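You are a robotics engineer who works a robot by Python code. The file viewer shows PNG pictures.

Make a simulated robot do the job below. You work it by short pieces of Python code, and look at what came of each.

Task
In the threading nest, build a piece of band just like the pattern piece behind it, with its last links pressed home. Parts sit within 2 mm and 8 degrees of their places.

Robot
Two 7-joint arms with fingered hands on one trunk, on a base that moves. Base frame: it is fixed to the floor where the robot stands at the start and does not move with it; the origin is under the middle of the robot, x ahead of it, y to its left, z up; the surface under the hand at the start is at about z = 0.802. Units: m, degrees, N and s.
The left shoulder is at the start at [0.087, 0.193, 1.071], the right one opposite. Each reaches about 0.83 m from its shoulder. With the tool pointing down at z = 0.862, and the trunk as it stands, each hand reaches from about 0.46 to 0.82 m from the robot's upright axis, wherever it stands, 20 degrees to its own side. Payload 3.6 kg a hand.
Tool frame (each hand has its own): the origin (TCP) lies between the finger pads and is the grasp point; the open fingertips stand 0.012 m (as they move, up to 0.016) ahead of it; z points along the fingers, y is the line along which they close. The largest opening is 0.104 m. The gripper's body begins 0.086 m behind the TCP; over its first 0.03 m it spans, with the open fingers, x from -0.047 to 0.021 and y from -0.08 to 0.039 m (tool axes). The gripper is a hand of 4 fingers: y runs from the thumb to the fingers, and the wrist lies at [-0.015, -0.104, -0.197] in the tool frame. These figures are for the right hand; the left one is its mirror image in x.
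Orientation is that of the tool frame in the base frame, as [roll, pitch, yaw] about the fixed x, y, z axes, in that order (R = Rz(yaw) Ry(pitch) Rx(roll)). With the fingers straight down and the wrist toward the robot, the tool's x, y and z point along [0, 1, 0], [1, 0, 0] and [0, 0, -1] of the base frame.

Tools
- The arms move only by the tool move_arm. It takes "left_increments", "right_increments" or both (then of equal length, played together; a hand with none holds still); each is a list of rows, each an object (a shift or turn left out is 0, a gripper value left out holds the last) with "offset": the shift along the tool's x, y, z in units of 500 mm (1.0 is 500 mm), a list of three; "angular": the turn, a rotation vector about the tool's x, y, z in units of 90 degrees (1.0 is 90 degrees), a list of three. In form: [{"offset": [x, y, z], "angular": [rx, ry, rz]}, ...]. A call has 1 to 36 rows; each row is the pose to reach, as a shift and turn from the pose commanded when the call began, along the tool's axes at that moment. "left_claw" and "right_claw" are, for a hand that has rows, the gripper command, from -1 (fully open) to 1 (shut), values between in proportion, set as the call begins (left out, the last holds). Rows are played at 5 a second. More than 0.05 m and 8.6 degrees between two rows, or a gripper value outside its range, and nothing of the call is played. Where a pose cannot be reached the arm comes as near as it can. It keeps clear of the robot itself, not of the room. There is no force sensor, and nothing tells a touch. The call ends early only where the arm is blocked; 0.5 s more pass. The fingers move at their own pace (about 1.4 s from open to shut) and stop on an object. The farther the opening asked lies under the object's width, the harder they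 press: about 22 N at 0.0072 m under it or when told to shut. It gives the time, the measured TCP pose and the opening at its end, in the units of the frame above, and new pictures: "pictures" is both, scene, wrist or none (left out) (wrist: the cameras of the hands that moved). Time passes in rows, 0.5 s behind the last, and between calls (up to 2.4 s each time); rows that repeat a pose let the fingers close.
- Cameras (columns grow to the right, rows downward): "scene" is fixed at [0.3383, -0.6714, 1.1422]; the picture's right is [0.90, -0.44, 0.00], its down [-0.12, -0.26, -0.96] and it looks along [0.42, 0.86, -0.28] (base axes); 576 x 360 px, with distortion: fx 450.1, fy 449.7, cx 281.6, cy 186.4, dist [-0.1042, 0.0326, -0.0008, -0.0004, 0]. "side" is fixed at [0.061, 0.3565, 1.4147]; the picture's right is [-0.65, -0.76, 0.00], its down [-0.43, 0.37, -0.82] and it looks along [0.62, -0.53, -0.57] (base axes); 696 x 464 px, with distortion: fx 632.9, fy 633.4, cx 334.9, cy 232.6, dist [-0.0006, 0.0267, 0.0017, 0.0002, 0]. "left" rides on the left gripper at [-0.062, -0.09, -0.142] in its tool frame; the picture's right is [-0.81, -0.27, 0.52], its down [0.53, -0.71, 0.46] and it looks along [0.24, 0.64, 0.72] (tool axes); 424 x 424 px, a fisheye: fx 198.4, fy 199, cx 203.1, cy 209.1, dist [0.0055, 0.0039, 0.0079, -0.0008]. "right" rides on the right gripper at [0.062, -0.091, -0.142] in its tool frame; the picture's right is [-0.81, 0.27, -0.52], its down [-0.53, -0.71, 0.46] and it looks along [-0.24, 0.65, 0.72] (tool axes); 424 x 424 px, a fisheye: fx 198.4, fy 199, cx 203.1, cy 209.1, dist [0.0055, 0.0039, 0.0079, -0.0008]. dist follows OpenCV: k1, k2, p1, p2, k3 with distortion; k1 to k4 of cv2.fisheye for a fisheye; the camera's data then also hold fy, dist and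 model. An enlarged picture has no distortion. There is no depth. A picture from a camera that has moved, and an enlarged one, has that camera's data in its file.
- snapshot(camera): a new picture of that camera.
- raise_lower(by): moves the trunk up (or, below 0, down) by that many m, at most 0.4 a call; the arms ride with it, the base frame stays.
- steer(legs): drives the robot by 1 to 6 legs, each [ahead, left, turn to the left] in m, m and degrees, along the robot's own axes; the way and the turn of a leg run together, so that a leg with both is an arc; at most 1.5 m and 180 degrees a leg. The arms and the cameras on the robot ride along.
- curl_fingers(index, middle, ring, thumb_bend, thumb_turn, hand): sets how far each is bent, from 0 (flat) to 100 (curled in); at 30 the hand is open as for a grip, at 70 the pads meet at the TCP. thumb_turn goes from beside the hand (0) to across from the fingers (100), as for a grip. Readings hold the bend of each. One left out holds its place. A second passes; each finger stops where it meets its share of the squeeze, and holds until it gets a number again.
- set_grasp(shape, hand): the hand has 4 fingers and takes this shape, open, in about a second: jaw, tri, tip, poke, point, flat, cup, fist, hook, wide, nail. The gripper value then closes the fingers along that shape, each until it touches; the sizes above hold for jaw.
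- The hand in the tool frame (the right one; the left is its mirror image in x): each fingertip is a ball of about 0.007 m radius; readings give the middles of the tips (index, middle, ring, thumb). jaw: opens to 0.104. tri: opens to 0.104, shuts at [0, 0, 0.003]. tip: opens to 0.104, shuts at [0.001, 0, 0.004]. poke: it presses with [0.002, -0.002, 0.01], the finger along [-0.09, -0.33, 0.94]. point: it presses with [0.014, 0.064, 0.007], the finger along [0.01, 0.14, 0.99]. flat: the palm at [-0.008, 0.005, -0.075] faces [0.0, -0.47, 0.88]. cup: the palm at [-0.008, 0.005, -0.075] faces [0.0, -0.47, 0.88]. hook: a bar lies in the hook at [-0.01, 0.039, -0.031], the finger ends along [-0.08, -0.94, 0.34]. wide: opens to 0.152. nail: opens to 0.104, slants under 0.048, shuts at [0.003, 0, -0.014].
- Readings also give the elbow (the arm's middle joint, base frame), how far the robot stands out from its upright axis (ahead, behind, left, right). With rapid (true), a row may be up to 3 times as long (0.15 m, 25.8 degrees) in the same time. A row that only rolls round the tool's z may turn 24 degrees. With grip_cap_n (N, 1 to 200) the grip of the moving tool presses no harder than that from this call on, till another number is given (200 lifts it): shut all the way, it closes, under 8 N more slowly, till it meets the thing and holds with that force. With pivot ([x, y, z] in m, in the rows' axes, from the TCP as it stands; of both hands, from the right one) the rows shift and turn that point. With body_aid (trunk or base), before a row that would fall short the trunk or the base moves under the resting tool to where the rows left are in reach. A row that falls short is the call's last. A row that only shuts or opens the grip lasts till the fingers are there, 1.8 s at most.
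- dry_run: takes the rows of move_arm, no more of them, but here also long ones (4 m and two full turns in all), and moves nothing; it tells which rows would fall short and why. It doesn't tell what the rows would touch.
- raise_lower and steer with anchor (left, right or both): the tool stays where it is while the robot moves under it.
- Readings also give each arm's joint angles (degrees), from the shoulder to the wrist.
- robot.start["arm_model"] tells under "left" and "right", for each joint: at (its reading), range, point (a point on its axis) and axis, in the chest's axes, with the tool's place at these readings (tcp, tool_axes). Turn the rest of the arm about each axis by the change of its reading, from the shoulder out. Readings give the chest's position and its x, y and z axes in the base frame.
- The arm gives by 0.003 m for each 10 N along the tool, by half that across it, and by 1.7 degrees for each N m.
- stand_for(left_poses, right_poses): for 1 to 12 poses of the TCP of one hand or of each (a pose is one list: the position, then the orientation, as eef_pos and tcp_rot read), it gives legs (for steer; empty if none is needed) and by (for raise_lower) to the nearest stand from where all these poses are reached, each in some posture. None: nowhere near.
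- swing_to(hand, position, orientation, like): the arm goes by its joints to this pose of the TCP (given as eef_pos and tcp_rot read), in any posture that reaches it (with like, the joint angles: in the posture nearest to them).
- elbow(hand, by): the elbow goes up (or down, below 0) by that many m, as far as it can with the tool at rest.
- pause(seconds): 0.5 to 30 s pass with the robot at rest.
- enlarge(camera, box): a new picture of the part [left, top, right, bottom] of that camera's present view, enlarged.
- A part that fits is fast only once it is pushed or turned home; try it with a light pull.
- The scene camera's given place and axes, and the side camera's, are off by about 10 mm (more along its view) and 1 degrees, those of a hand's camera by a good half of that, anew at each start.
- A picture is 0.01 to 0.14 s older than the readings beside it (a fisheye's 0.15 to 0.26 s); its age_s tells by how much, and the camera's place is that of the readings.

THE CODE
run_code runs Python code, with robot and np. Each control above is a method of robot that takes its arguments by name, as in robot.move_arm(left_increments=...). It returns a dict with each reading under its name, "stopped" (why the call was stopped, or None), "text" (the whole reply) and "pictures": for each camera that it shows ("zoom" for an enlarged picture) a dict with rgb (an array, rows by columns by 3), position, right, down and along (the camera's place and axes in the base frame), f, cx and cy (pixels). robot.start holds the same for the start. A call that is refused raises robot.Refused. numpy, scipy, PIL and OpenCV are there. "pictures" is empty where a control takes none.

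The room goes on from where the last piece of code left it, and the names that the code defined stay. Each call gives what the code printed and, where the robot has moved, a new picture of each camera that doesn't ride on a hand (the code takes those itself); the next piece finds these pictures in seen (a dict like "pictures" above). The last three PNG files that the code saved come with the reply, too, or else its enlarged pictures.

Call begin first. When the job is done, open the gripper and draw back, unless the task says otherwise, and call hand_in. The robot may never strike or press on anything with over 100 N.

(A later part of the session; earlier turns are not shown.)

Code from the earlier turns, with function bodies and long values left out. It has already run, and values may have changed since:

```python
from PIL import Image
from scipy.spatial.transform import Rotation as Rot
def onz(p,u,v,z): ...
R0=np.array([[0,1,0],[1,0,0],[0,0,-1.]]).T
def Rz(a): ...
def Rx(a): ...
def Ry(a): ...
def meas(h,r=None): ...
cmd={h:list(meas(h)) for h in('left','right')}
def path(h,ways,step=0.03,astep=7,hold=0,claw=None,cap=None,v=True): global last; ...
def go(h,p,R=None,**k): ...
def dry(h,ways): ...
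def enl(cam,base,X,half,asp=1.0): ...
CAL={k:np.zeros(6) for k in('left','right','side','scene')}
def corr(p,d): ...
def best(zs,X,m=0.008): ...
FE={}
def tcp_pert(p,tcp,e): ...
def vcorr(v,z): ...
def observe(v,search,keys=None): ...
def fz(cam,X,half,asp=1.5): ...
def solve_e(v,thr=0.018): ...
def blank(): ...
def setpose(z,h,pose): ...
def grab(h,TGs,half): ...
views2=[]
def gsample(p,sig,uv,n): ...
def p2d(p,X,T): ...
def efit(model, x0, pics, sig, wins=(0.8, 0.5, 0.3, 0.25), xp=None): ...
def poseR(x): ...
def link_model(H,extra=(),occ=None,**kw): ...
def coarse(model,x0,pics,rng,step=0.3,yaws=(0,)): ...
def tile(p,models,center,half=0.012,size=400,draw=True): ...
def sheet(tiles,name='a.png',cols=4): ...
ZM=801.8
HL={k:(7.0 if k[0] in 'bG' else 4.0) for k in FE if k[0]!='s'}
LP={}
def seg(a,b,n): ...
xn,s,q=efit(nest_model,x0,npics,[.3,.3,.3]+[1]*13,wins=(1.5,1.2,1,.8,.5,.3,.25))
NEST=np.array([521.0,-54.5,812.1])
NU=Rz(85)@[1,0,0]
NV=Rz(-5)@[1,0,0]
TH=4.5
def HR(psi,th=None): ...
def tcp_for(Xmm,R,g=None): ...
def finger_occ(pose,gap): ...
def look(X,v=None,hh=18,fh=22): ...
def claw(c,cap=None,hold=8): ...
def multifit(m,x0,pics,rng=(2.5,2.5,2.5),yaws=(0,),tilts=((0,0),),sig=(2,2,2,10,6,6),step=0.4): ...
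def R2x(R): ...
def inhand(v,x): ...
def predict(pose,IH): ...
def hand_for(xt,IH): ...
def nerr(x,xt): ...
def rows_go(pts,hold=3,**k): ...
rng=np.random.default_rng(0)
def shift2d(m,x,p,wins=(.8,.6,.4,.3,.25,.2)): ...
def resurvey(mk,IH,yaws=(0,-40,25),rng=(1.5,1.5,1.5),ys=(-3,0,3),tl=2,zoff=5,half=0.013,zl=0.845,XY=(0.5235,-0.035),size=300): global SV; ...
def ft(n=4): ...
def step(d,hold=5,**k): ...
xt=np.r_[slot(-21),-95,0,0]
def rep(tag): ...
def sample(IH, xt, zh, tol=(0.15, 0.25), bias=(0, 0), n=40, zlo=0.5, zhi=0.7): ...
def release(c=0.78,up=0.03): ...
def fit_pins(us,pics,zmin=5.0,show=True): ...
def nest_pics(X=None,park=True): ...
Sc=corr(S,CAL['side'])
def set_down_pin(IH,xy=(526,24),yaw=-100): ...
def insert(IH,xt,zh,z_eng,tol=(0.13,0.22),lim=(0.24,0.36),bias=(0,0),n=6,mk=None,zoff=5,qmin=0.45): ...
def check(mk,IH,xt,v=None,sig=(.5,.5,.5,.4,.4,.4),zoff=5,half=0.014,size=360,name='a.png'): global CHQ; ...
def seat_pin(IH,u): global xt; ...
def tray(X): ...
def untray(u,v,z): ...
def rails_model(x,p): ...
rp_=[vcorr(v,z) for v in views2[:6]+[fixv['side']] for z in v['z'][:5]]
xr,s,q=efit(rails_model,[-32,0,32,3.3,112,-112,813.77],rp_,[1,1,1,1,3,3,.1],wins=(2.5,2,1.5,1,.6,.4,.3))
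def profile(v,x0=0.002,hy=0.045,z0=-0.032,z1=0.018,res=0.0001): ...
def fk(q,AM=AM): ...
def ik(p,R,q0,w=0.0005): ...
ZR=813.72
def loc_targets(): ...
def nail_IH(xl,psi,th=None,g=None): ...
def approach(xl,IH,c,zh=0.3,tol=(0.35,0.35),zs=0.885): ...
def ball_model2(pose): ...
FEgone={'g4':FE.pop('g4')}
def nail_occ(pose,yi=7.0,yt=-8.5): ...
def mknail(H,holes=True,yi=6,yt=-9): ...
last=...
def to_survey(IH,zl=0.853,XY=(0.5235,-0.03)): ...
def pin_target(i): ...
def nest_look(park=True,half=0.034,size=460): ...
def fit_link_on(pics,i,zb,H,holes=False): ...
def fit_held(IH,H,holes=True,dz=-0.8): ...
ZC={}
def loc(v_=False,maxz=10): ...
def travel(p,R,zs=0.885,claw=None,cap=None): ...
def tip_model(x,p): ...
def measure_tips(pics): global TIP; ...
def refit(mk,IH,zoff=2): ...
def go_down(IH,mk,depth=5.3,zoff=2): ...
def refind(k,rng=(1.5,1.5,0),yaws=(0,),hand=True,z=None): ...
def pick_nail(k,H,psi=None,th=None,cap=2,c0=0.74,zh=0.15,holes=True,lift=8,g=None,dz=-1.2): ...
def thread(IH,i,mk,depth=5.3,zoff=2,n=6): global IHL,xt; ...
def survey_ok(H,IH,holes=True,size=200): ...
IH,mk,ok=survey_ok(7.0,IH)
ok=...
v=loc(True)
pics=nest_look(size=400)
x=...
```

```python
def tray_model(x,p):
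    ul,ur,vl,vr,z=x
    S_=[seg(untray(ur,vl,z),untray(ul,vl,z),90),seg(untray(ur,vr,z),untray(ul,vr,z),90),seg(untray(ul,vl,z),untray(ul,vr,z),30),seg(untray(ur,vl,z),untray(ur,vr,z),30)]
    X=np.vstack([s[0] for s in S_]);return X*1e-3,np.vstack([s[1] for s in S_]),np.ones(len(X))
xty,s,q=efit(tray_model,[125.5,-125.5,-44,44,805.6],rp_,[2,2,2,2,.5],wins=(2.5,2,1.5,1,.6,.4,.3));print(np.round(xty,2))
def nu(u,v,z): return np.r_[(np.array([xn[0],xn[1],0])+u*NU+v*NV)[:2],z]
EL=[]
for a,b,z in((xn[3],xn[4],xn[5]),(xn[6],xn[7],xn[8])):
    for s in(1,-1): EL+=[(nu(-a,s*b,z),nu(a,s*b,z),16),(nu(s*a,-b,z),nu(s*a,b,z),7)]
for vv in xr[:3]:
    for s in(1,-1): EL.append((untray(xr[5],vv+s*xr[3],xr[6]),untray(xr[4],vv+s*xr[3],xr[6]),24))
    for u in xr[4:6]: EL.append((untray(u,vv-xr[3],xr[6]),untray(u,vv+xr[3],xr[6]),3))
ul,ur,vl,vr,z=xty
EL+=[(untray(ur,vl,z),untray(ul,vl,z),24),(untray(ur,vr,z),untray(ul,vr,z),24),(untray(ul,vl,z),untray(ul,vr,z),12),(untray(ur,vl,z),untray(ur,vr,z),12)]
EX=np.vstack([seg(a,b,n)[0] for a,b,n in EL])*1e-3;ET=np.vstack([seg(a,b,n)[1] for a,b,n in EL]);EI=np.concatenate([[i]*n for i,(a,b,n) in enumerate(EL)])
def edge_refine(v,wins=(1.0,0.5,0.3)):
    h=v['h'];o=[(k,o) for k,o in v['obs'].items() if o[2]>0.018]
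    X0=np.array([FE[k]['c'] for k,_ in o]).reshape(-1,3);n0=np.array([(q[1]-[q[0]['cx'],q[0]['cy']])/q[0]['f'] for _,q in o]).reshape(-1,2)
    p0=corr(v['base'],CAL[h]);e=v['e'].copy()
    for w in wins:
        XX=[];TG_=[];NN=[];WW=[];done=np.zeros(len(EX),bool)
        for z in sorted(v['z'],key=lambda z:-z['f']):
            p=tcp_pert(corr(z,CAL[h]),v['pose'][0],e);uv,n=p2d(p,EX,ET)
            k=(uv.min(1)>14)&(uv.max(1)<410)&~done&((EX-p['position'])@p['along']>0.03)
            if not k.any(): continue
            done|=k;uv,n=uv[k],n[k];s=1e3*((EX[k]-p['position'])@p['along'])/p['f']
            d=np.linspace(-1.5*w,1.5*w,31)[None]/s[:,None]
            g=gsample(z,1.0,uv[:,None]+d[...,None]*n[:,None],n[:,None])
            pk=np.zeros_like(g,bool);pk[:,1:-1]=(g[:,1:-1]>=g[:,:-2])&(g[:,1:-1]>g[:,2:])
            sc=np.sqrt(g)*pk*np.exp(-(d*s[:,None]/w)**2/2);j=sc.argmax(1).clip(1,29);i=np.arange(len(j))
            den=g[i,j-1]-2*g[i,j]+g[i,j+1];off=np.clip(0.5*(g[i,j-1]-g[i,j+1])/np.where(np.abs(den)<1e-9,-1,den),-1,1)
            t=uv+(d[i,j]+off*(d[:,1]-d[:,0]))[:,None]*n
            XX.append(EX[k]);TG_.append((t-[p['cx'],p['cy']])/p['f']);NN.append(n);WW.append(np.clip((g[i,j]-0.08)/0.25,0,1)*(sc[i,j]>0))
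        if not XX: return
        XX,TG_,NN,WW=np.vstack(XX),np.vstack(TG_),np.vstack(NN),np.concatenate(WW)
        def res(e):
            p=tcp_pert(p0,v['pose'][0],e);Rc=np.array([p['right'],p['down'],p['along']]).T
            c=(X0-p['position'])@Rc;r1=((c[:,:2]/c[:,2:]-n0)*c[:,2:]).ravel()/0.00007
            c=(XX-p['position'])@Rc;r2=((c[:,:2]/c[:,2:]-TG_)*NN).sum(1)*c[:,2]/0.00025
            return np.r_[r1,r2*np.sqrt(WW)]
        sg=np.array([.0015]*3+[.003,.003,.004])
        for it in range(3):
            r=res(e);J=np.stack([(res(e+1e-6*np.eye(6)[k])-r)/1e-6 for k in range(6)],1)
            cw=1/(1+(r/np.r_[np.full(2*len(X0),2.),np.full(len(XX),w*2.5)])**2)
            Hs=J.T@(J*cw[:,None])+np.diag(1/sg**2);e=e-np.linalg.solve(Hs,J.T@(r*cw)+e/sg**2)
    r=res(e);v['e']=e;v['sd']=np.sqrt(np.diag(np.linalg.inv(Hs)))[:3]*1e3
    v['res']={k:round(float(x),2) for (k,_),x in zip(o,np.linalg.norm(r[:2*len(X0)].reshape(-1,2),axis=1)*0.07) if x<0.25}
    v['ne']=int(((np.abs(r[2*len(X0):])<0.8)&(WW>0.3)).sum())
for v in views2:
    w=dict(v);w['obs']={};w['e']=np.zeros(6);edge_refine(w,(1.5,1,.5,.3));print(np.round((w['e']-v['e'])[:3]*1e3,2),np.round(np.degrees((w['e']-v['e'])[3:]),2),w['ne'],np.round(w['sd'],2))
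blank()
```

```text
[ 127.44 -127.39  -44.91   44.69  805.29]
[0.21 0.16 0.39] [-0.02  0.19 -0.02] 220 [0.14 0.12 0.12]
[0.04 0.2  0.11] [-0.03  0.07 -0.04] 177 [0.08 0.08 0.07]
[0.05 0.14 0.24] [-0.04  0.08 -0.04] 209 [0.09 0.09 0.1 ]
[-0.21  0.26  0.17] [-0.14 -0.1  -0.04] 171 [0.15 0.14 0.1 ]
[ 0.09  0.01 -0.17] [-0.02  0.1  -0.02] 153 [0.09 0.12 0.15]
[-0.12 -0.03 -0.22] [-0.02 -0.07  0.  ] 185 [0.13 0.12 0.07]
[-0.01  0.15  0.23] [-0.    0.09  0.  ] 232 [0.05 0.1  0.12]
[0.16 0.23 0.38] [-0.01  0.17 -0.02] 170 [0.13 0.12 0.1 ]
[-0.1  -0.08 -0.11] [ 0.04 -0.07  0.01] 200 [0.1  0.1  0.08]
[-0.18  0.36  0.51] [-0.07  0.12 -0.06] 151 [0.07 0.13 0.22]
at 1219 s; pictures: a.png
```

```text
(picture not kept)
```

```python
FE['b2']['c']=(LP['b2'][:3]+[0,0,7])*1e-3
EXTRA={'nA':nu(25,0,814)*1e-3,'nB':nu(-25,0,814)*1e-3,'tA':untray(90,-25,812)*1e-3,'tB':untray(15,-25,812)*1e-3,'tC':untray(-60,-25,812)*1e-3}
def loc(v_=False,maxz=9):
    h='right';pose=[c.copy() for c in cmd[h]]
    b=setpose({k:robot.start['pictures'][h][k] for k in('rgb','f','fy','cx','cy','dist','model')},h,pose);bc=corr(b,CAL[h])
    allp={**{k:FE[k]['c'] for k in FE},**EXTRA}
    key=(tuple(np.round(pose[0]/0.02).astype(int)),tuple(np.round(np.array(Rot.from_matrix(R0.T@pose[1]).as_rotvec())/0.12).astype(int)))
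    order=sorted(allp,key=lambda k:np.linalg.norm(allp[k]-pose[0])*(0.3 if k[0]=='s' else 1))
    tg=ZC.get(key);zs=[];used=[]
    if tg and any(k not in allp for k in tg): tg=None
    for k in (tg or order):
        if len(zs)>=maxz: continue
        X=allp[k];d=X-bc['position'];cs=d@bc['along']/np.linalg.norm(d)
        if cs<0.42: continue
        if best([corr(z,CAL[h]) for z in zs if z['f']>=700],X) is not None: continue
        z=enl(h,bc,X,max(9,50*cs**2.2))
        if z is not None: zs.append(setpose(z,h,pose));used.append(k)
    v={'base':b,'z':zs,'pose':pose,'cmd':pose,'read':meas(h),'h':h,'e':np.zeros(6),'sd':np.ones(3),'ne':0}
    v['obs']=observe(v,0.003);solve_e(v,0.024)
    v['obs']=observe(v,0.001);solve_e(v)
    edge_refine(v,(1.0,0.5,0.3) if len(v.get('res',[]))>=3 else (2,1.5,1,.5,.3))
    v.setdefault('res',{})
    if tg is None and len(v['res'])>=3:
        ZC[key]=[k for k,z in zip(used,zs) if k in EXTRA or any(v['obs'][j][0] is z for j in v['res'])][:7]
    v['p']=pose[0]+v['e'][:3];v['R']=Rot.from_rotvec(v['e'][3:]).as_matrix()@pose[1]
    v['dp']=v['e'][:3];v['dr']=np.degrees(v['e'][3:]);v['ok']=v['sd'].max()<0.3
    if v_: print('true-cmd',np.round(v['dp']*1e3,2),np.round(v['dr'],2),v['res'],v['ne'],np.round(v['sd'],2),len(zs))
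    return v
locq=loc;ZC.clear()
def sample(IH,xt,zh,tol=(0.15,0.25),bias=(0,0),n=40,zlo=0.5,zhi=0.7):
    xh=xt+np.r_[(bias[0]*NU+bias[1]*NV)[:2],zh,0,0,0]
    p,R=hand_for(xh,IH);c=cmd['right']
    if np.linalg.norm((p-c[0])[:2])>0.003 or np.degrees(Rot.from_matrix(R@c[1].T).magnitude())>0.5:
        path('right',[(np.r_[p[:2],max(p[2]+0.008,c[0][2])],R,0.02),(p+[0,0,0.008],R,0.008)],hold=4,astep=5,v=False)
    else: rows_go([p+[0,0,0.005]],hold=4)
    v=loc();offs=[predict((v['p'],v['R']),IH)[:3]*1e-3-(cmd['right'][0]-p)-xh[:3]*1e-3];log=[]
    if not v['ok']: print('poor fix',v['sd'],v['res'],v['ne']);return None
    for i in range(n):
        off=np.mean(offs,0)*len(offs)/(len(offs)+0.5);pc=p-off
        a=rng.uniform(0,2*np.pi);ex=np.array([np.cos(a),np.sin(a),0])*0.0013
        rows_go([pc+ex+[0,0,0.004]]*2+[pc+[0,0,0.0036]]*2+[pc+[0,0,0.0024],pc+[0,0,0.0012],pc],hold=5)
        v=loc();x=predict((v['p'],v['R']),IH);e=nerr(x,xh)
        if not v['ok']: print('poor fix',v['sd'],v['res'],v['ne']);return None
        offs.append((x[:3]-xh[:3])*1e-3+off);log.append('%.2f,%.2f,%.1f'%tuple(e[:3]))
        if abs(e[0])<tol[0] and abs(e[1])<tol[1] and -zlo<e[2]<zhi:
            print('  hover after',i+1,'tries:',log[-1],'sd',np.round(v['sd'].max(),2));return v
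    print('  no good hover',log[-5:]);return None
IH,q=pick_nail('b2',7.0,th=5,c0=0.79,zh=2.6)
if IH is not None and min(q)>0.45:
    IH,mk,ok=survey_ok(7.0,IH)
    if ok: ok=thread(IH,2,mk,depth=6.5,zoff=3);print(ok)
```

```text
w 0.0141 [  3.2  14.  -13.9   1.3 -16.8 -14.7]
  hover after 2 tries: -0.41,-0.04,-0.1 sd 0.07
w 0.0022 [  3.6   5.9 -14.1   2.3 -10.9 -15.2]
held: change [ 0.4 -2.1 -1.   1.8 -6.6  3.1] [0.91, 0.79, 0.71] [[3.6, 5.9, -14.1], [2.3, -10.9, -15.2]] 3
 change [ 0.33 -0.9  -0.94  2.94 -8.44  3.92] [0.92, 0.94, 0.34, 0.79, 0.6, 0.92, 0.78]
 change [ 0.33 -0.9  -0.94  3.06 -8.42  3.86] [0.92, 0.94, 0.34, 0.79, 0.56, 0.93, 0.77]
 change [ 0.31 -0.9  -0.94  2.89 -8.43  3.79] [0.89, 0.94, 0.32, 0.79, 0.59, 0.93, 0.78]
 per view [[0.0, -0.1], [0.01, -0.04], [-0.25, -0.15], [0.05, 0.07], [-0.11, 0.04], [0.01, 0.03], [-0.01, 0.06]]
[ 1.13 -2.21 -1.21] [ 174.3   14.9 -178.4]
  hover after 2 tries: -0.16,0.06,-0.5 sd 0.22
by hand [-0.16  0.06  1.31 -0.14  0.09  0.09] seen [-0.06  0.08  1.23 -0.84 -0.2   0.22] [0.71, 0.94, 0.31]
  down -0.11,0.10,0.2 | -0.09,0.10,-0.9 | 0.01,0.14,-2.0
by hand [ 0.01  0.14 -2.04 -0.84 -0.23  0.28] seen [ 0.02  0.02 -1.8  -0.88 -0.34  0.08] [0.8, 0.9, 0.33]
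by hand [-0.06  0.03 -6.18 -0.83 -0.22  0.3 ] seen [-0.04  0.01 -5.98 -0.27 -0.49  0.16] [0.74, 0.86, 0.21]
True
at 1260 s; pictures: scene, side, c.png, b.png, a.png
```

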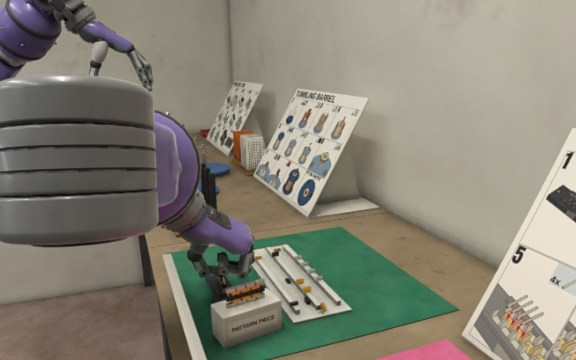

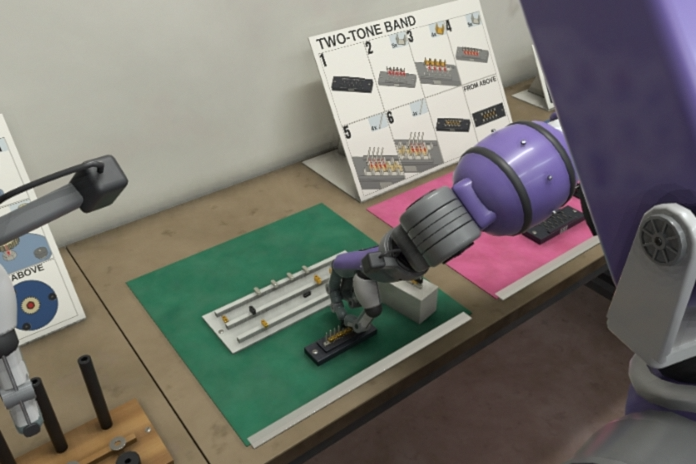

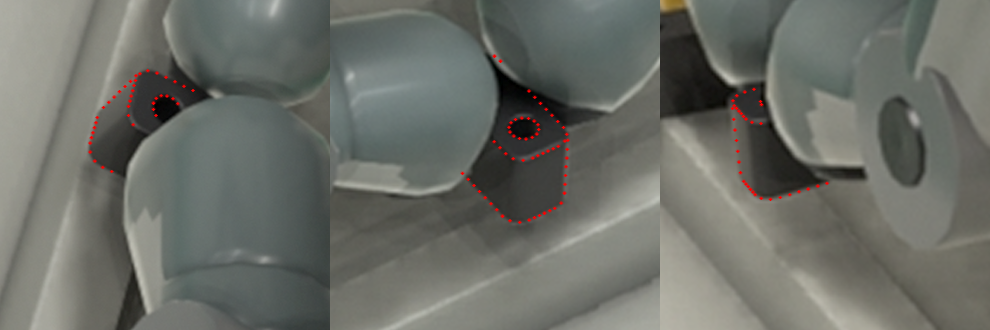

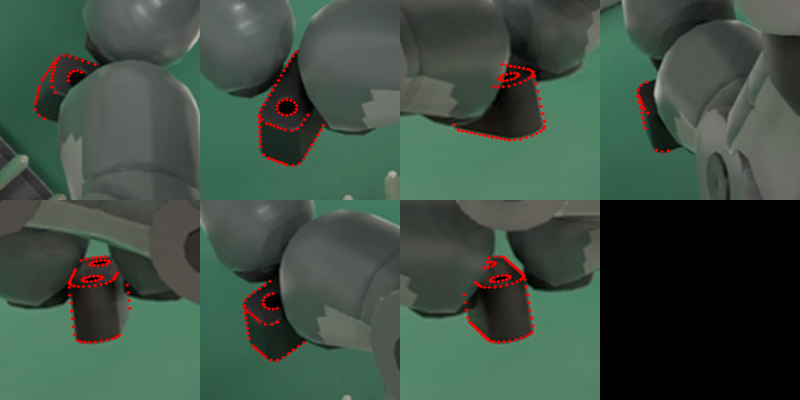

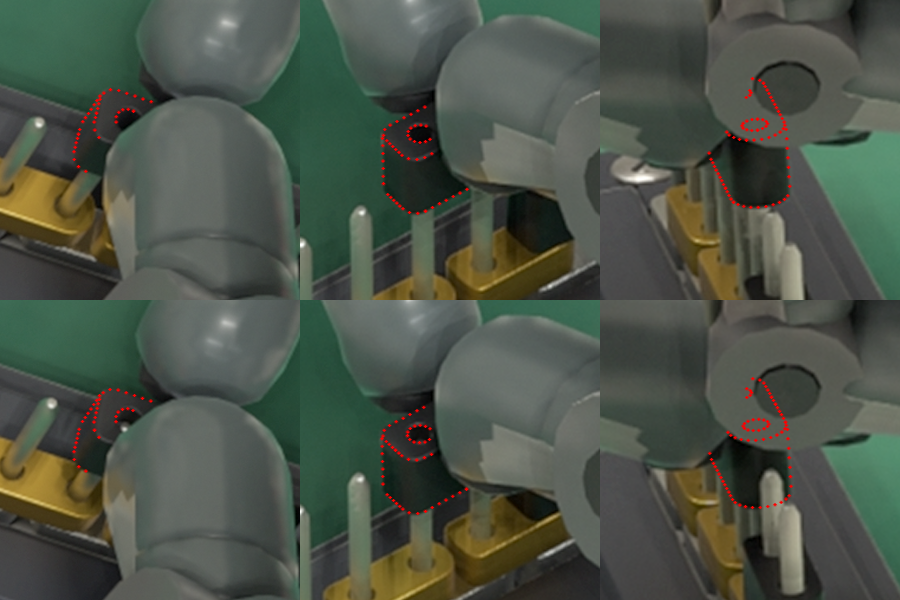

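```python
release(0.8,0.03)
pics=nest_look(size=330);Image.open('a.png').save('d.png');x=fit_link_on(pics,2,NEST[2]+9,7.0);measure_tips(pics)
if abs(x[2]-NEST[2]-9)<0.7:
    LP['b1'],_=refind('b1');FE['b1']['c']=(LP['b1'][:3]+[0,0,7])*1e-3
    IH,q=pick_nail('b1',7.0,th=3,c0=0.76,zh=2.6)
    if IH is not None and min(q)>0.45:
        IH,mk,ok=survey_ok(7.0,IH)
        if ok: ok=thread(IH,4,mk,depth=6.5,zoff=3);print(ok)
Image.open('d.png').save('e.png')
```

```text
w 0.0053 [  3.8  10.5 -13.9   2.3 -10.9 -15.2]
w 0.0108 [  2.4  11.8 -14.    2.5 -12.1 -15.1]
link on 2 [-0.23  0.13  0.28 -0.17 -0.19  0.04] [0.5, 0.88, 0.47]
tips u [-0.12 -0.11  0.12  0.09  0.32  0.26  0.09  0.04] v [ 0.05  0.05  0.25  0.26  0.25  0.17  0.03 -0.06] z [ 0.   0.  -0.1  0.2 -0.  -0.1  0.1  0. ]
b1 moved [-0.02  0.02  0.   -0.05] [0.96, 0.85, 0.9] tray [ 69.7   0.  813.7] -5.0
w 0.0174 [  3.3  15.9 -14.2   2.  -16.1 -15.7]
  hover after 2 tries: -0.11,-0.06,0.1 sd 0.05
w 0.0094 [  3.3  11.8 -13.    1.5 -12.7 -14.2]
w 0.0021 [  3.3   5.9 -14.2   2.6  -9.8 -16.2]
held: change [  1.8  -0.9  -1.4   0.5 -22.2   6.4] [0.86, 0.8, 0.73] [[3.3, 5.9, -14.2], [2.6, -9.8, -16.2]] 6
few landmarks 0 {'gF': 0.04, 'g1': 0.07, 'sTL': 0.02, 'sNL': 0.07}
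 change [-0.59 -1.19 -0.95  4.97 -5.04 -4.56] [0.95, 0.93, 0.69, 0.01, 0.08, 0.05, 0.06]
 change [-0.6  -1.19 -0.95  4.97 -5.   -4.56] [0.95, 0.93, 0.69, 0.01, 0.08, 0.03, 0.06]
 change [-0.59 -1.19 -0.95  4.99 -5.01 -4.57] [0.95, 0.93, 0.69, 0.01, 0.08, 0.03, 0.06]
 per view [[0.01, -0.05], [0.01, 0.01], [0.01, -0.0], [1.26, 0.38], [0.49, -1.02], [-0.19, -0.24], [-0.36, 0.45]]
[-0.37 -2.01 -0.76] [172.7  27.7 176.3]
at 1297 s; pictures: scene, side, a.png, b.png, e.png
```

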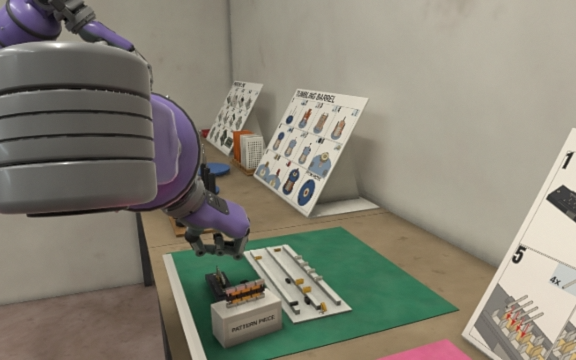

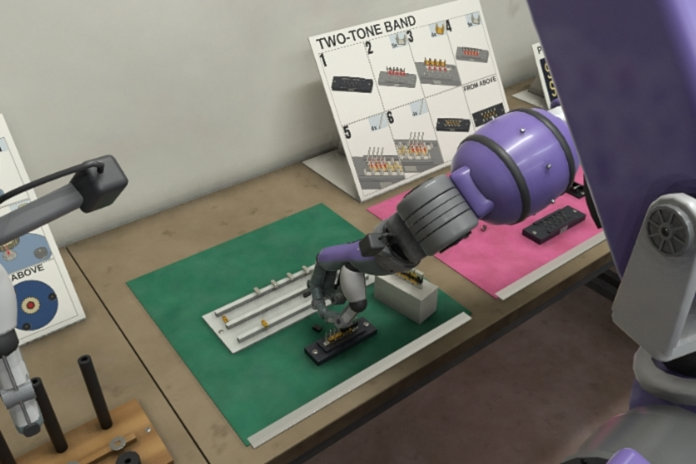

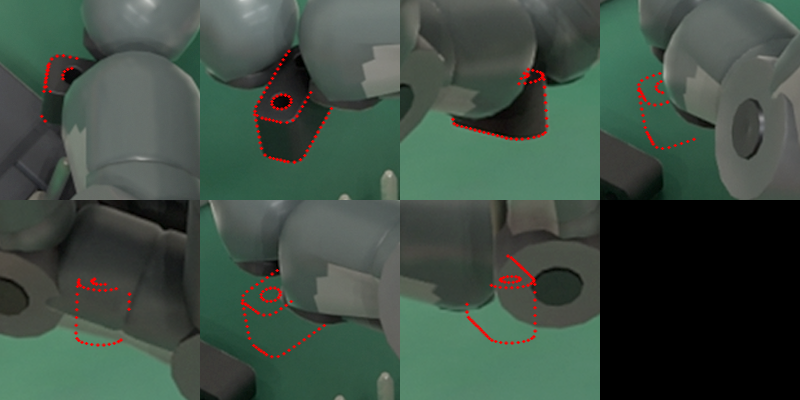

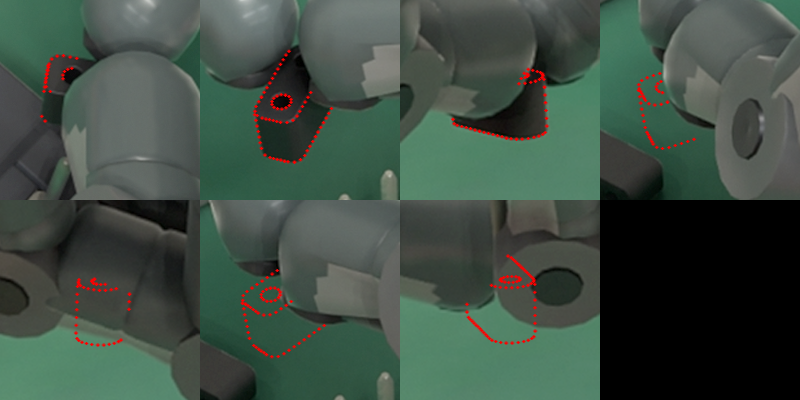

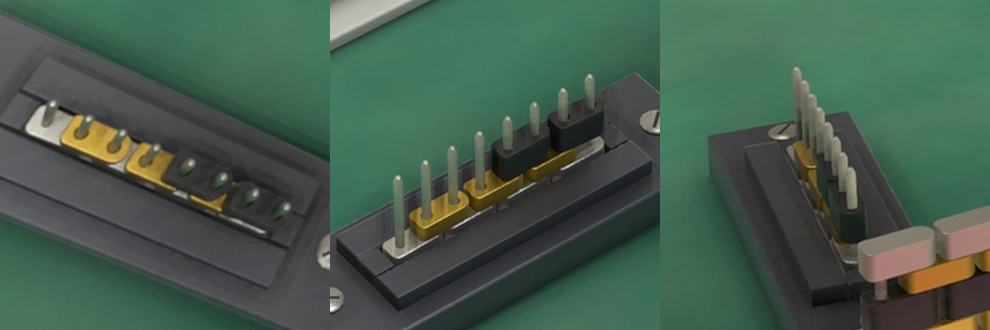

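```python
claw(0.74,2,4)
go('right',[0.60,-0.09,0.90],HR(-5),hold=5,v=False)
X=onz(Sc,317,327,0.805);print(X)
v=loc(True);w=grab('right',[X],20);w['e']=v['e'];pics=[vcorr(w,w['z'][0]),fz('side',X,30),fz('scene',X,24)]
sheet([tile(p,[],X,0.018,400) for p in pics])
pn=nest_pics(park=False);measure_tips(pn)
```

```text
w 0.0141 [  3.4  14.1 -14.3   3.  -15.  -14.7]
[ 0.5643 -0.0483  0.805 ]
true-cmd [-0.03  1.17 -0.37] [ 0.28 -0.05 -0.04] {'gF': 0.07, 'G1': 0.01, 'g1': 0.08, 'kT': 0.06, 'kF': 0.13, 'sTL': 0.04, 'sNL': 0.03, 'sNR': 0.06} 244 [0.07 0.07 0.06] 6
tips u [-0.11 -0.08  0.13  0.08  0.35  0.25  0.11  0.07] v [-0.   -0.02  0.24  0.25  0.21  0.17  0.26  0.11] z [ 0.   0.1 -0.  -0.2 -0.  -0.1 -0.1 -0.2]
at 1300 s; pictures: scene, side, a.png
```

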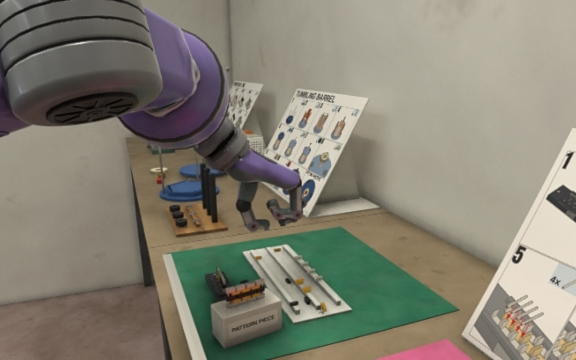

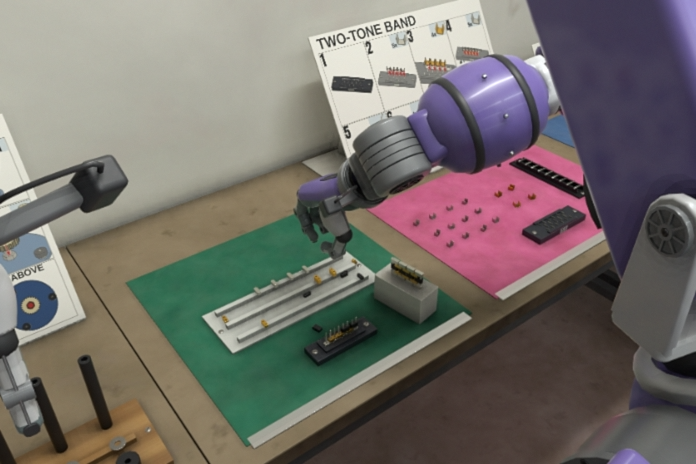

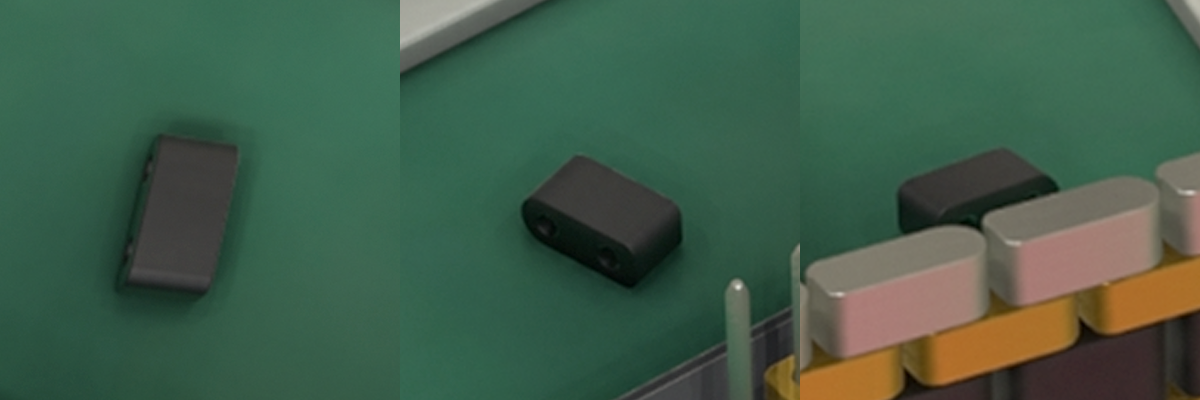

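```python
def cmodel(H,holes=True,occ=None):
    # pose about the link's centre
    base=link_model(H,holes=holes,occ=occ)
    def m(x,p):
        y=np.array(x,float);y[:3]-=poseR(x)@[0,0,H/2];return base(y,p)
    return m
m7=cmodel(7.0)
x=coarse(m7,[X[0]*1e3,X[1]*1e3,ZM+2.9,0,0,90],pics[:2],(4,4,0),0.4,np.arange(-10,50,5))
x,s,q=efit(m7,x,pics[:2],[1,1,.3,5,.01,.01]);print(np.round(x,2),q);B1=x
tl=[tile(p,[(m7,x)],X,0.014,300) for p in pics]
XL=np.array([0.628,-0.179,0.811])
go('right',[0.66,-0.21,0.89],HR(-5),hold=5,v=False);v=loc(True);w=grab('right',[XL],18);w['e']=v['e']
go('right',[0.60,-0.09,0.92],HR(-5),hold=5,v=False)
lp=[vcorr(w,w['z'][0]),fz('side',XL,30),fz('scene',XL,24)]
m4=cmodel(4.0)
o=multifit(m4,[629,-179.5,812,85,-50,90],lp,rng=(4,3,1.5),yaws=(-10,0,10),tilts=[(a,0) for a in(-15,0,15)],sig=(2,2,2,10,10,10),step=0.5)
x=o[0][1];print(np.round(x,2),o[0][3],np.round(tray(x),2));LEAN=x
sheet(tl+[tile(p,[(m4,x)],XL,0.016,300) for p in lp],cols=3)
```

```text
[562.62 -47.07 804.52  11.93   0.    90.  ] [0.56, 0.83]
true-cmd [ 0.54  1.31 -0.53] [ 0.13 -0.17 -0.11] {'G1': 0.06, 'G2': 0.04, 'kT': 0.04, 'kF': 0.18, 'bF': 0.05, 'sTR': 0.1} 117 [0.12 0.11 0.17] 5
[ 630.6  -180.14  811.76   98.63  -56.54   90.33] [0.82, 0.72, 0.81] [-115.65    5.56  811.76]
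at 1304 s; pictures: scene, side, a.png
```

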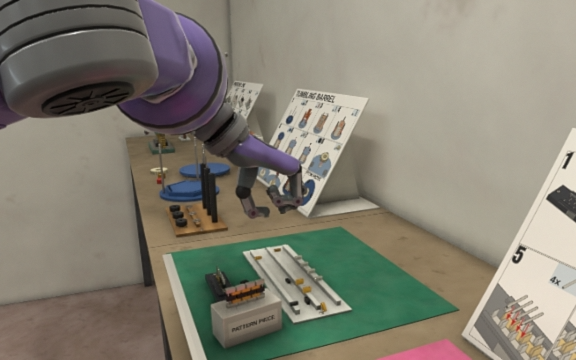

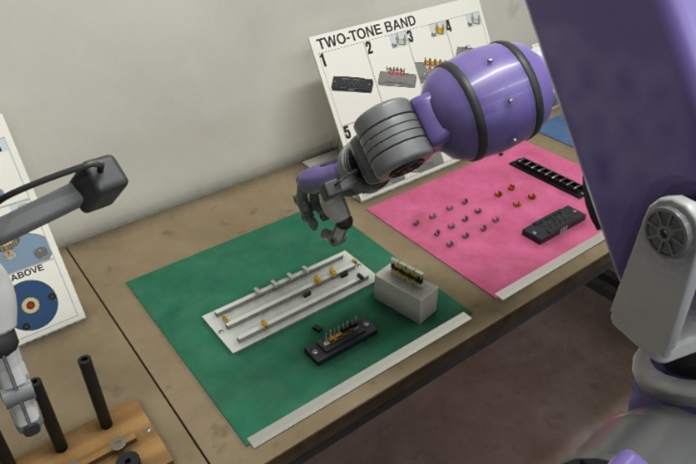

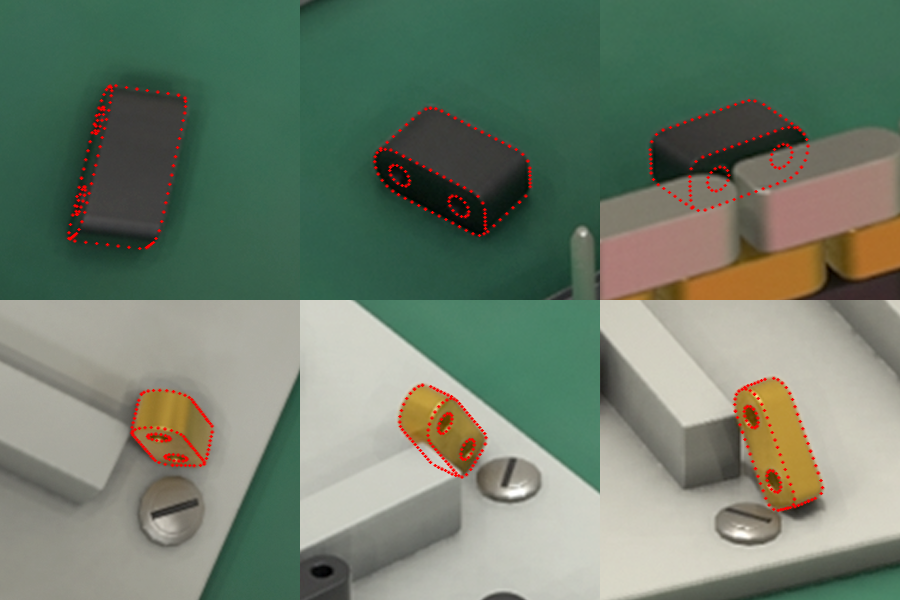

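```python
xl=np.r_[B1[:2],ZM+0.05,B1[3],0,0];IHn=nail_IH(xl,xl[3]+90,2.5)
p,R=hand_for(xl,IHn);print(dry('right',[(np.r_[p[:2],0.89],HR(50)),(np.r_[p[:2],0.89],R),(p,None)])[:100])
path('right',[(np.r_[p[:2],0.90],HR(50))],v=False)
v=approach(xl,IHn,0.70,zh=0.25,tol=(0.45,0.45))
IH=inhand(v,B1)
claw(0.82,2,4);claw(1.0,2,14)
go('right',cmd['right'][0]+[0,0,0.008],step=0.002,hold=6,v=False)
def fit_held_c(IH,H,occf,rng=(2,2,2),tl=10,name='c.png',half=0.014):
    v=loc();pose=(v['p'],v['R']);x0=predict(pose,IH);Xc=x0[:3]*1e-3
    v,pics=look(Xc,v,hh=22,fh=24);m=cmodel(H,occ=occf(pose))
    o=multifit(m,x0,pics,rng=rng,yaws=(-8,0,8),tilts=[(a,b) for a in(-tl,0,tl) for b in(-tl,0,tl)],sig=(2,2,2,10,10,10),step=0.5)
    x=o[0][1];print('held',np.round(x,1),'change',np.round(x-x0,1),o[0][3],ft(2),np.round(v['sd'].max(),2))
    sheet([tile(q,[(m,x)],x[:3]*1e-3,half,330) for q in pics],name)
    return inhand(v,x),x,v
def nocc(pose):
    f=np.array(last['right_fingertips'])*1e3;return nail_occ(pose,f[0,1],f[3,1])
IH,x,v=fit_held_c(IH,7.0,nocc)
```

```text
every row is in reach
right fingertips at the last pose, as now bent (base frame): [[0.559, -0.032, 
  hover after 1 tries: -0.35,-0.38,0.1 sd 0.06
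w 0.0108 [  3.   11.4 -13.7   3.5 -12.7 -15. ]
w 0.0041 [  4.1   6.7 -14.    2.3 -11.5 -15.9]
held [562.6 -48.7 810.3  15.7 -12.6  93.1] change [  0.4  -1.6  -2.    3.8 -12.6   3.1] [0.76, 0.47, 0.5] [[4.1, 6.7, -14.0], [1.9, -11.7, -14.2]] 0.06
at 1321 s; pictures: scene, side, c.png
```

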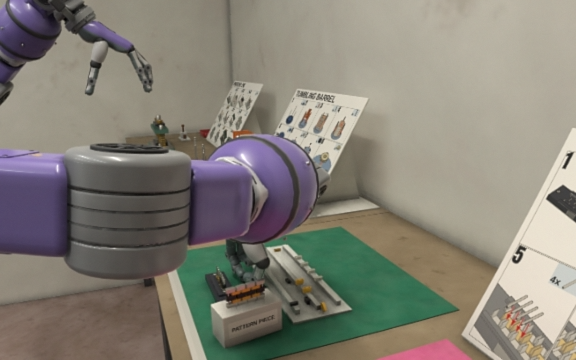

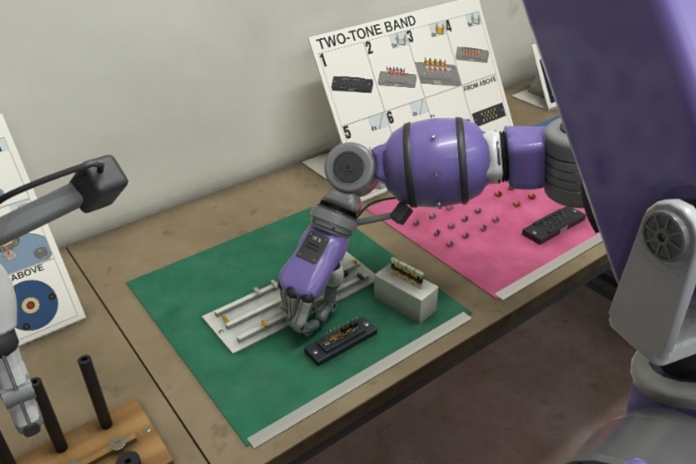

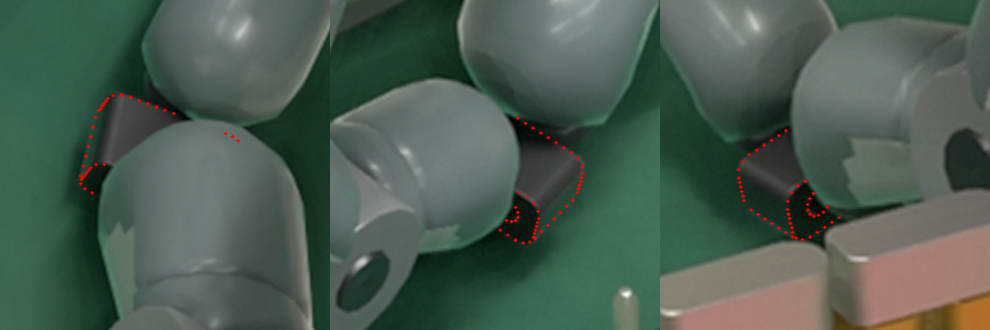

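```python
def carry(IH,xd,up=20,zs=0.84,hover=3.0):
    p,R=hand_for(xd,IH);c=cmd['right'][0];zs=max(zs,c[2])
    return path('right',[([c[0],c[1],zs],None,0.006),([p[0],p[1],zs],R,0.015),(p+[0,0,hover*1e-3],None,0.006)],astep=5,hold=5,v=False)
xd=np.r_[untray(-12,-32,ZR+2.8),-5,0,90]
carry(IH,xd)
IH,x,v=fit_held_c(IH,7.0,nocc,rng=(1.5,1.5,1.5),tl=4,name='b.png');print(np.round(nerr(x,xd),2))
```

```text
held [601.4 -73.5 819.7  -4.9   0.9  89.7] change [-0.   0.  -0.   0.3  1.  -0.1] [0.89, 0.74, 0.82] [[4.1, 6.7, -14.0], [1.9, -11.7, -14.2]] 0.05
[ 0.07 -0.79  3.15  0.13  0.94 -0.31]
at 1325 s; pictures: scene, side, b.png
```

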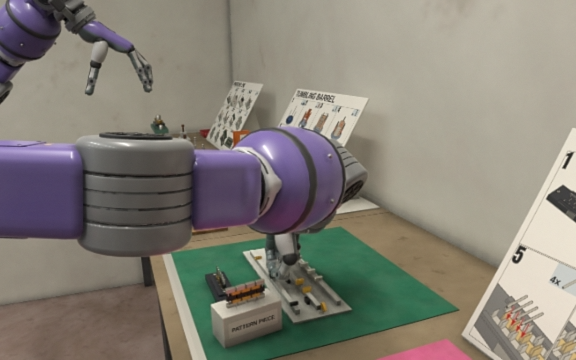

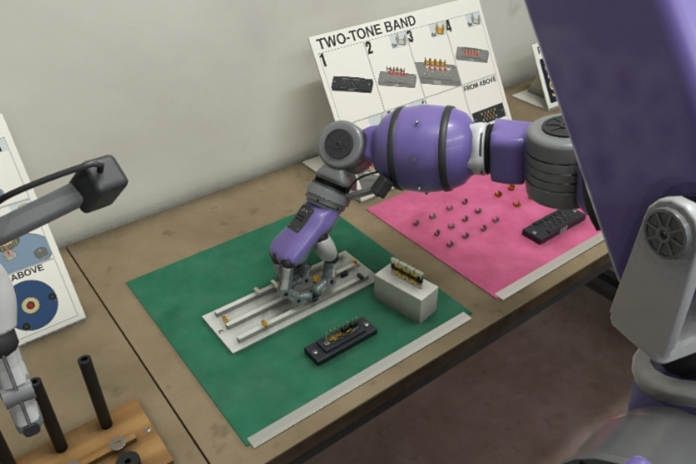

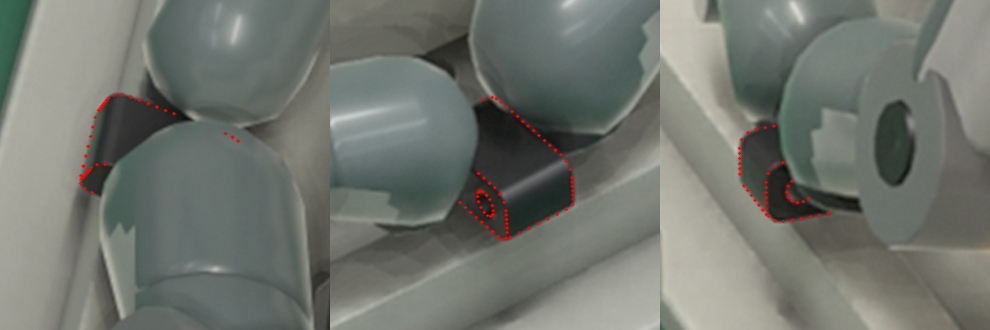

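```python
def put_down(IH,xd,H,occf=nocc,open_to=0.76,tol=(0.6,0.45)):
    v=sample(IH,xd,1.3,tol,zlo=0.4,zhi=0.5)
    if v is None: return False
    e=nerr(predict((v['p'],v['R']),IH),xd);step([0,0,-max(1.2,e[2]+0.1)])
    v=loc();print('  put',np.round(nerr(predict((v['p'],v['R']),IH),xd),2))
    release(open_to,0.025);return True
xd=np.r_[untray(18,-32,ZR+2.8),-5,0,90]
carry(IH,xd,zs=0.832,hover=6);put_down(IH,xd,7.0)
go('right',[0.60,-0.09,0.90],HR(10),hold=5,v=False)
def find_c(x0,H,rng=(2,2,0),yaws=(-8,0,8),sig=(1,1,.3,5,.01,.01)):
    X=np.array(x0[:3])*1e-3;v=loc();w=grab('right',[X],18);w['e']=v['e']
    pics=[vcorr(w,z) for z in w['z']]+[fz('side',X,30),fz('scene',X,24)];m=cmodel(H)
    x=coarse(m,x0,pics,rng,0.4,yaws);x,s,q=efit(m,x,pics,sig);print(np.round(x,2),q,'tray',np.round(tray(x),2))
    sheet([tile(p,[(m,x)],X,0.016,300) for p in pics]);return x
B1=find_c(xd,7.0)
def HT(psi,beta,th=TH): return Rz(psi)@R0@Ry(beta)@Rx(-th)
for b in(-45,-35,35,45):
    R=HT(-5,b);p=tcp_for(B1[:3],R);print(b,'tool z',np.round(R[:,2],2),dry('right',[(p+[0,0,0.07],R),(p,None)])[:260])
```

```text
hover after 1 tries: -0.14,0.27,0.2 sd 0.05
  put [-0.24  0.3   0.07  0.1   0.21 -0.01]
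w 0.0054 [  4.3  10.  -12.7   1.9 -11.7 -14.2]
w 0.0127 [  3.1  13.6 -13.5   2.2 -14.3 -15.6]
[605.   -43.78 816.46  -3.29   0.    90.  ] [0.89, 0.86, 0.76] tray [ 17.97 -31.83 816.46]
-45 tool z [ 0.02 -0.71 -0.7 ] every row is in reach
right fingertips at the last pose, as now bent (base frame): [[0.618, -0.029, 0.827], [0.599, -0.013, 0.858], [0.595, -0.018, 0.875], [0.59, -0.027, 0.827]]
-35 tool z [ 0.03 -0.58 -0.82] every row is in reach
right fingertips at the last pose, as now bent (base frame): [[0.618, -0.031, 0.829], [0.598, -0.021, 0.863], [0.594, -0.029, 0.878], [0.59, -0.03, 0.83]]
35 tool z [ 0.13  0.56 -0.82] every row is in reach
right fingertips at the last pose, as now bent (base frame): [[0.616, -0.052, 0.832], [0.593, -0.079, 0.852], [0.588, -0.096, 0.849], [0.588, -0.05, 0.832]]
45 tool z [ 0.14  0.7  -0.7 ] every row is in reach
right fingertips at the last pose, as now bent (base frame): [[0.616, -0.055, 0.831], [0.592, -0.084, 0.845], [0.587, -0.101, 0.839], [0.588, -0.053, 0.83]]
at 1341 s; pictures: scene, side, a.png
```

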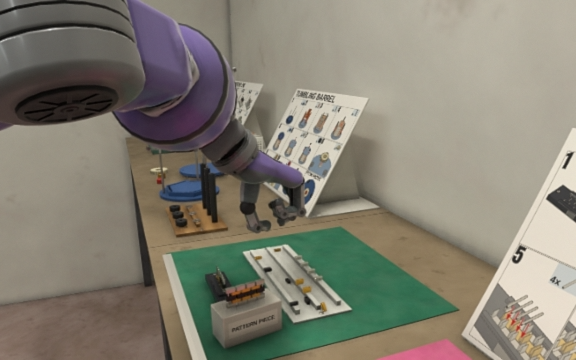

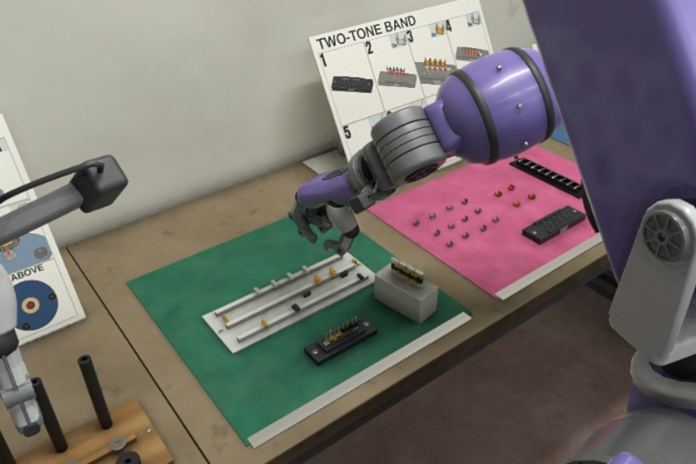

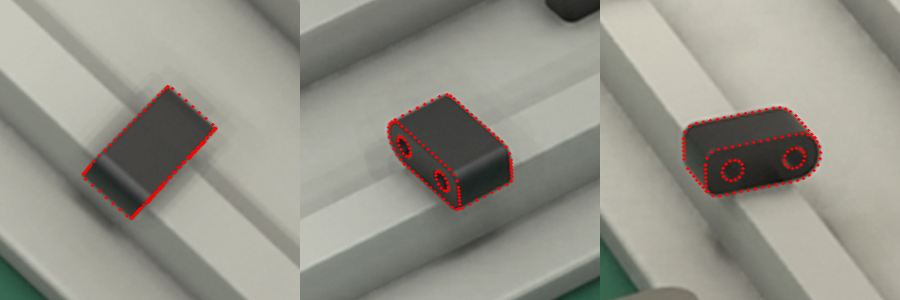

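```python
GE=np.array([-0.3,0.55,4.05])
last=robot.set_grasp(shape='tip',hand='right');claw(0.55,2,4)
def tip_occ(pose):
    f=np.array(last['right_fingertips'])*1e3;return finger_occ(pose,f[0,1]-f[3,1]-14.8)
R=HT(B1[3],35,3.9);IHe=(GE.copy(),R.T@poseR(B1));p,R=hand_for(B1,IHe)
travel(p+[0,0,0.025],R,0.89,claw=0.65)
v=sample(IHe,B1,0.0,(0.35,0.5),zlo=0.35,zhi=0.35)
Xc=B1[:3]*1e-3;v,pics=look(Xc,v,hh=26,fh=26)
sheet([tile(q,[(cmodel(7.0),B1)],Xc,0.024,400) for q in pics])
```

```text
w 0.0238 [ -0.3  19.3   4.8   0.  -19.8   3.1]
  hover after 1 tries: -0.10,0.25,0.0 sd 0.07
at 1350 s; pictures: scene, side, a.png
```

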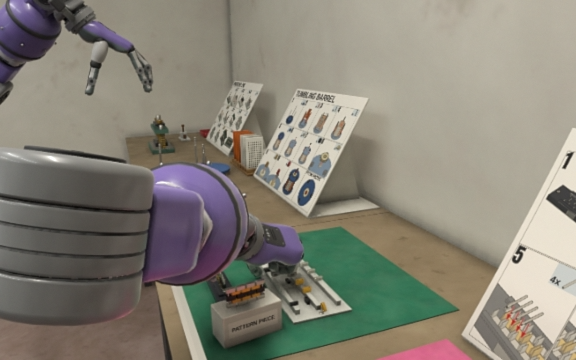

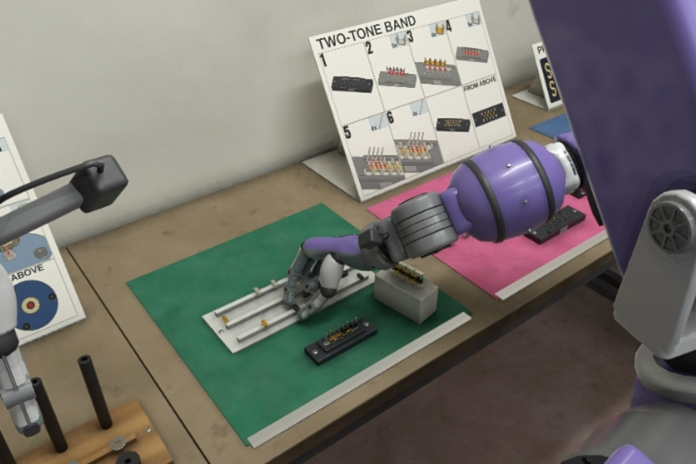

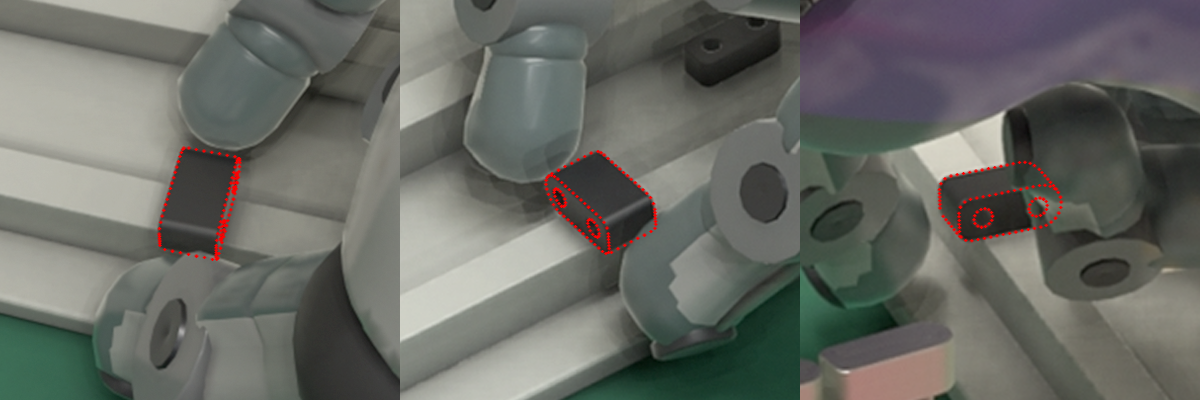

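```python
IH=inhand(v,B1)
claw(1.0,2,12)
go('right',cmd['right'][0]+[0,0,0.006],step=0.002,hold=6,v=False)
IH,x,v=fit_held_c(IH,7.0,tip_occ,tl=6,half=0.02)
```

```text
w 0.0119 [  1.   10.8   3.9   0.4 -13.2   3.1]
held [604.3 -43.1 822.2  -5.3  -1.6  88.3] change [-0.4  0.5 -0.3 -1.9 -1.6 -1.7] [0.79, 0.89, 0.44] [[1.0, 10.8, 3.9], [0.4, -13.2, 3.1]] 0.07
at 1355 s; pictures: scene, side, c.png
```

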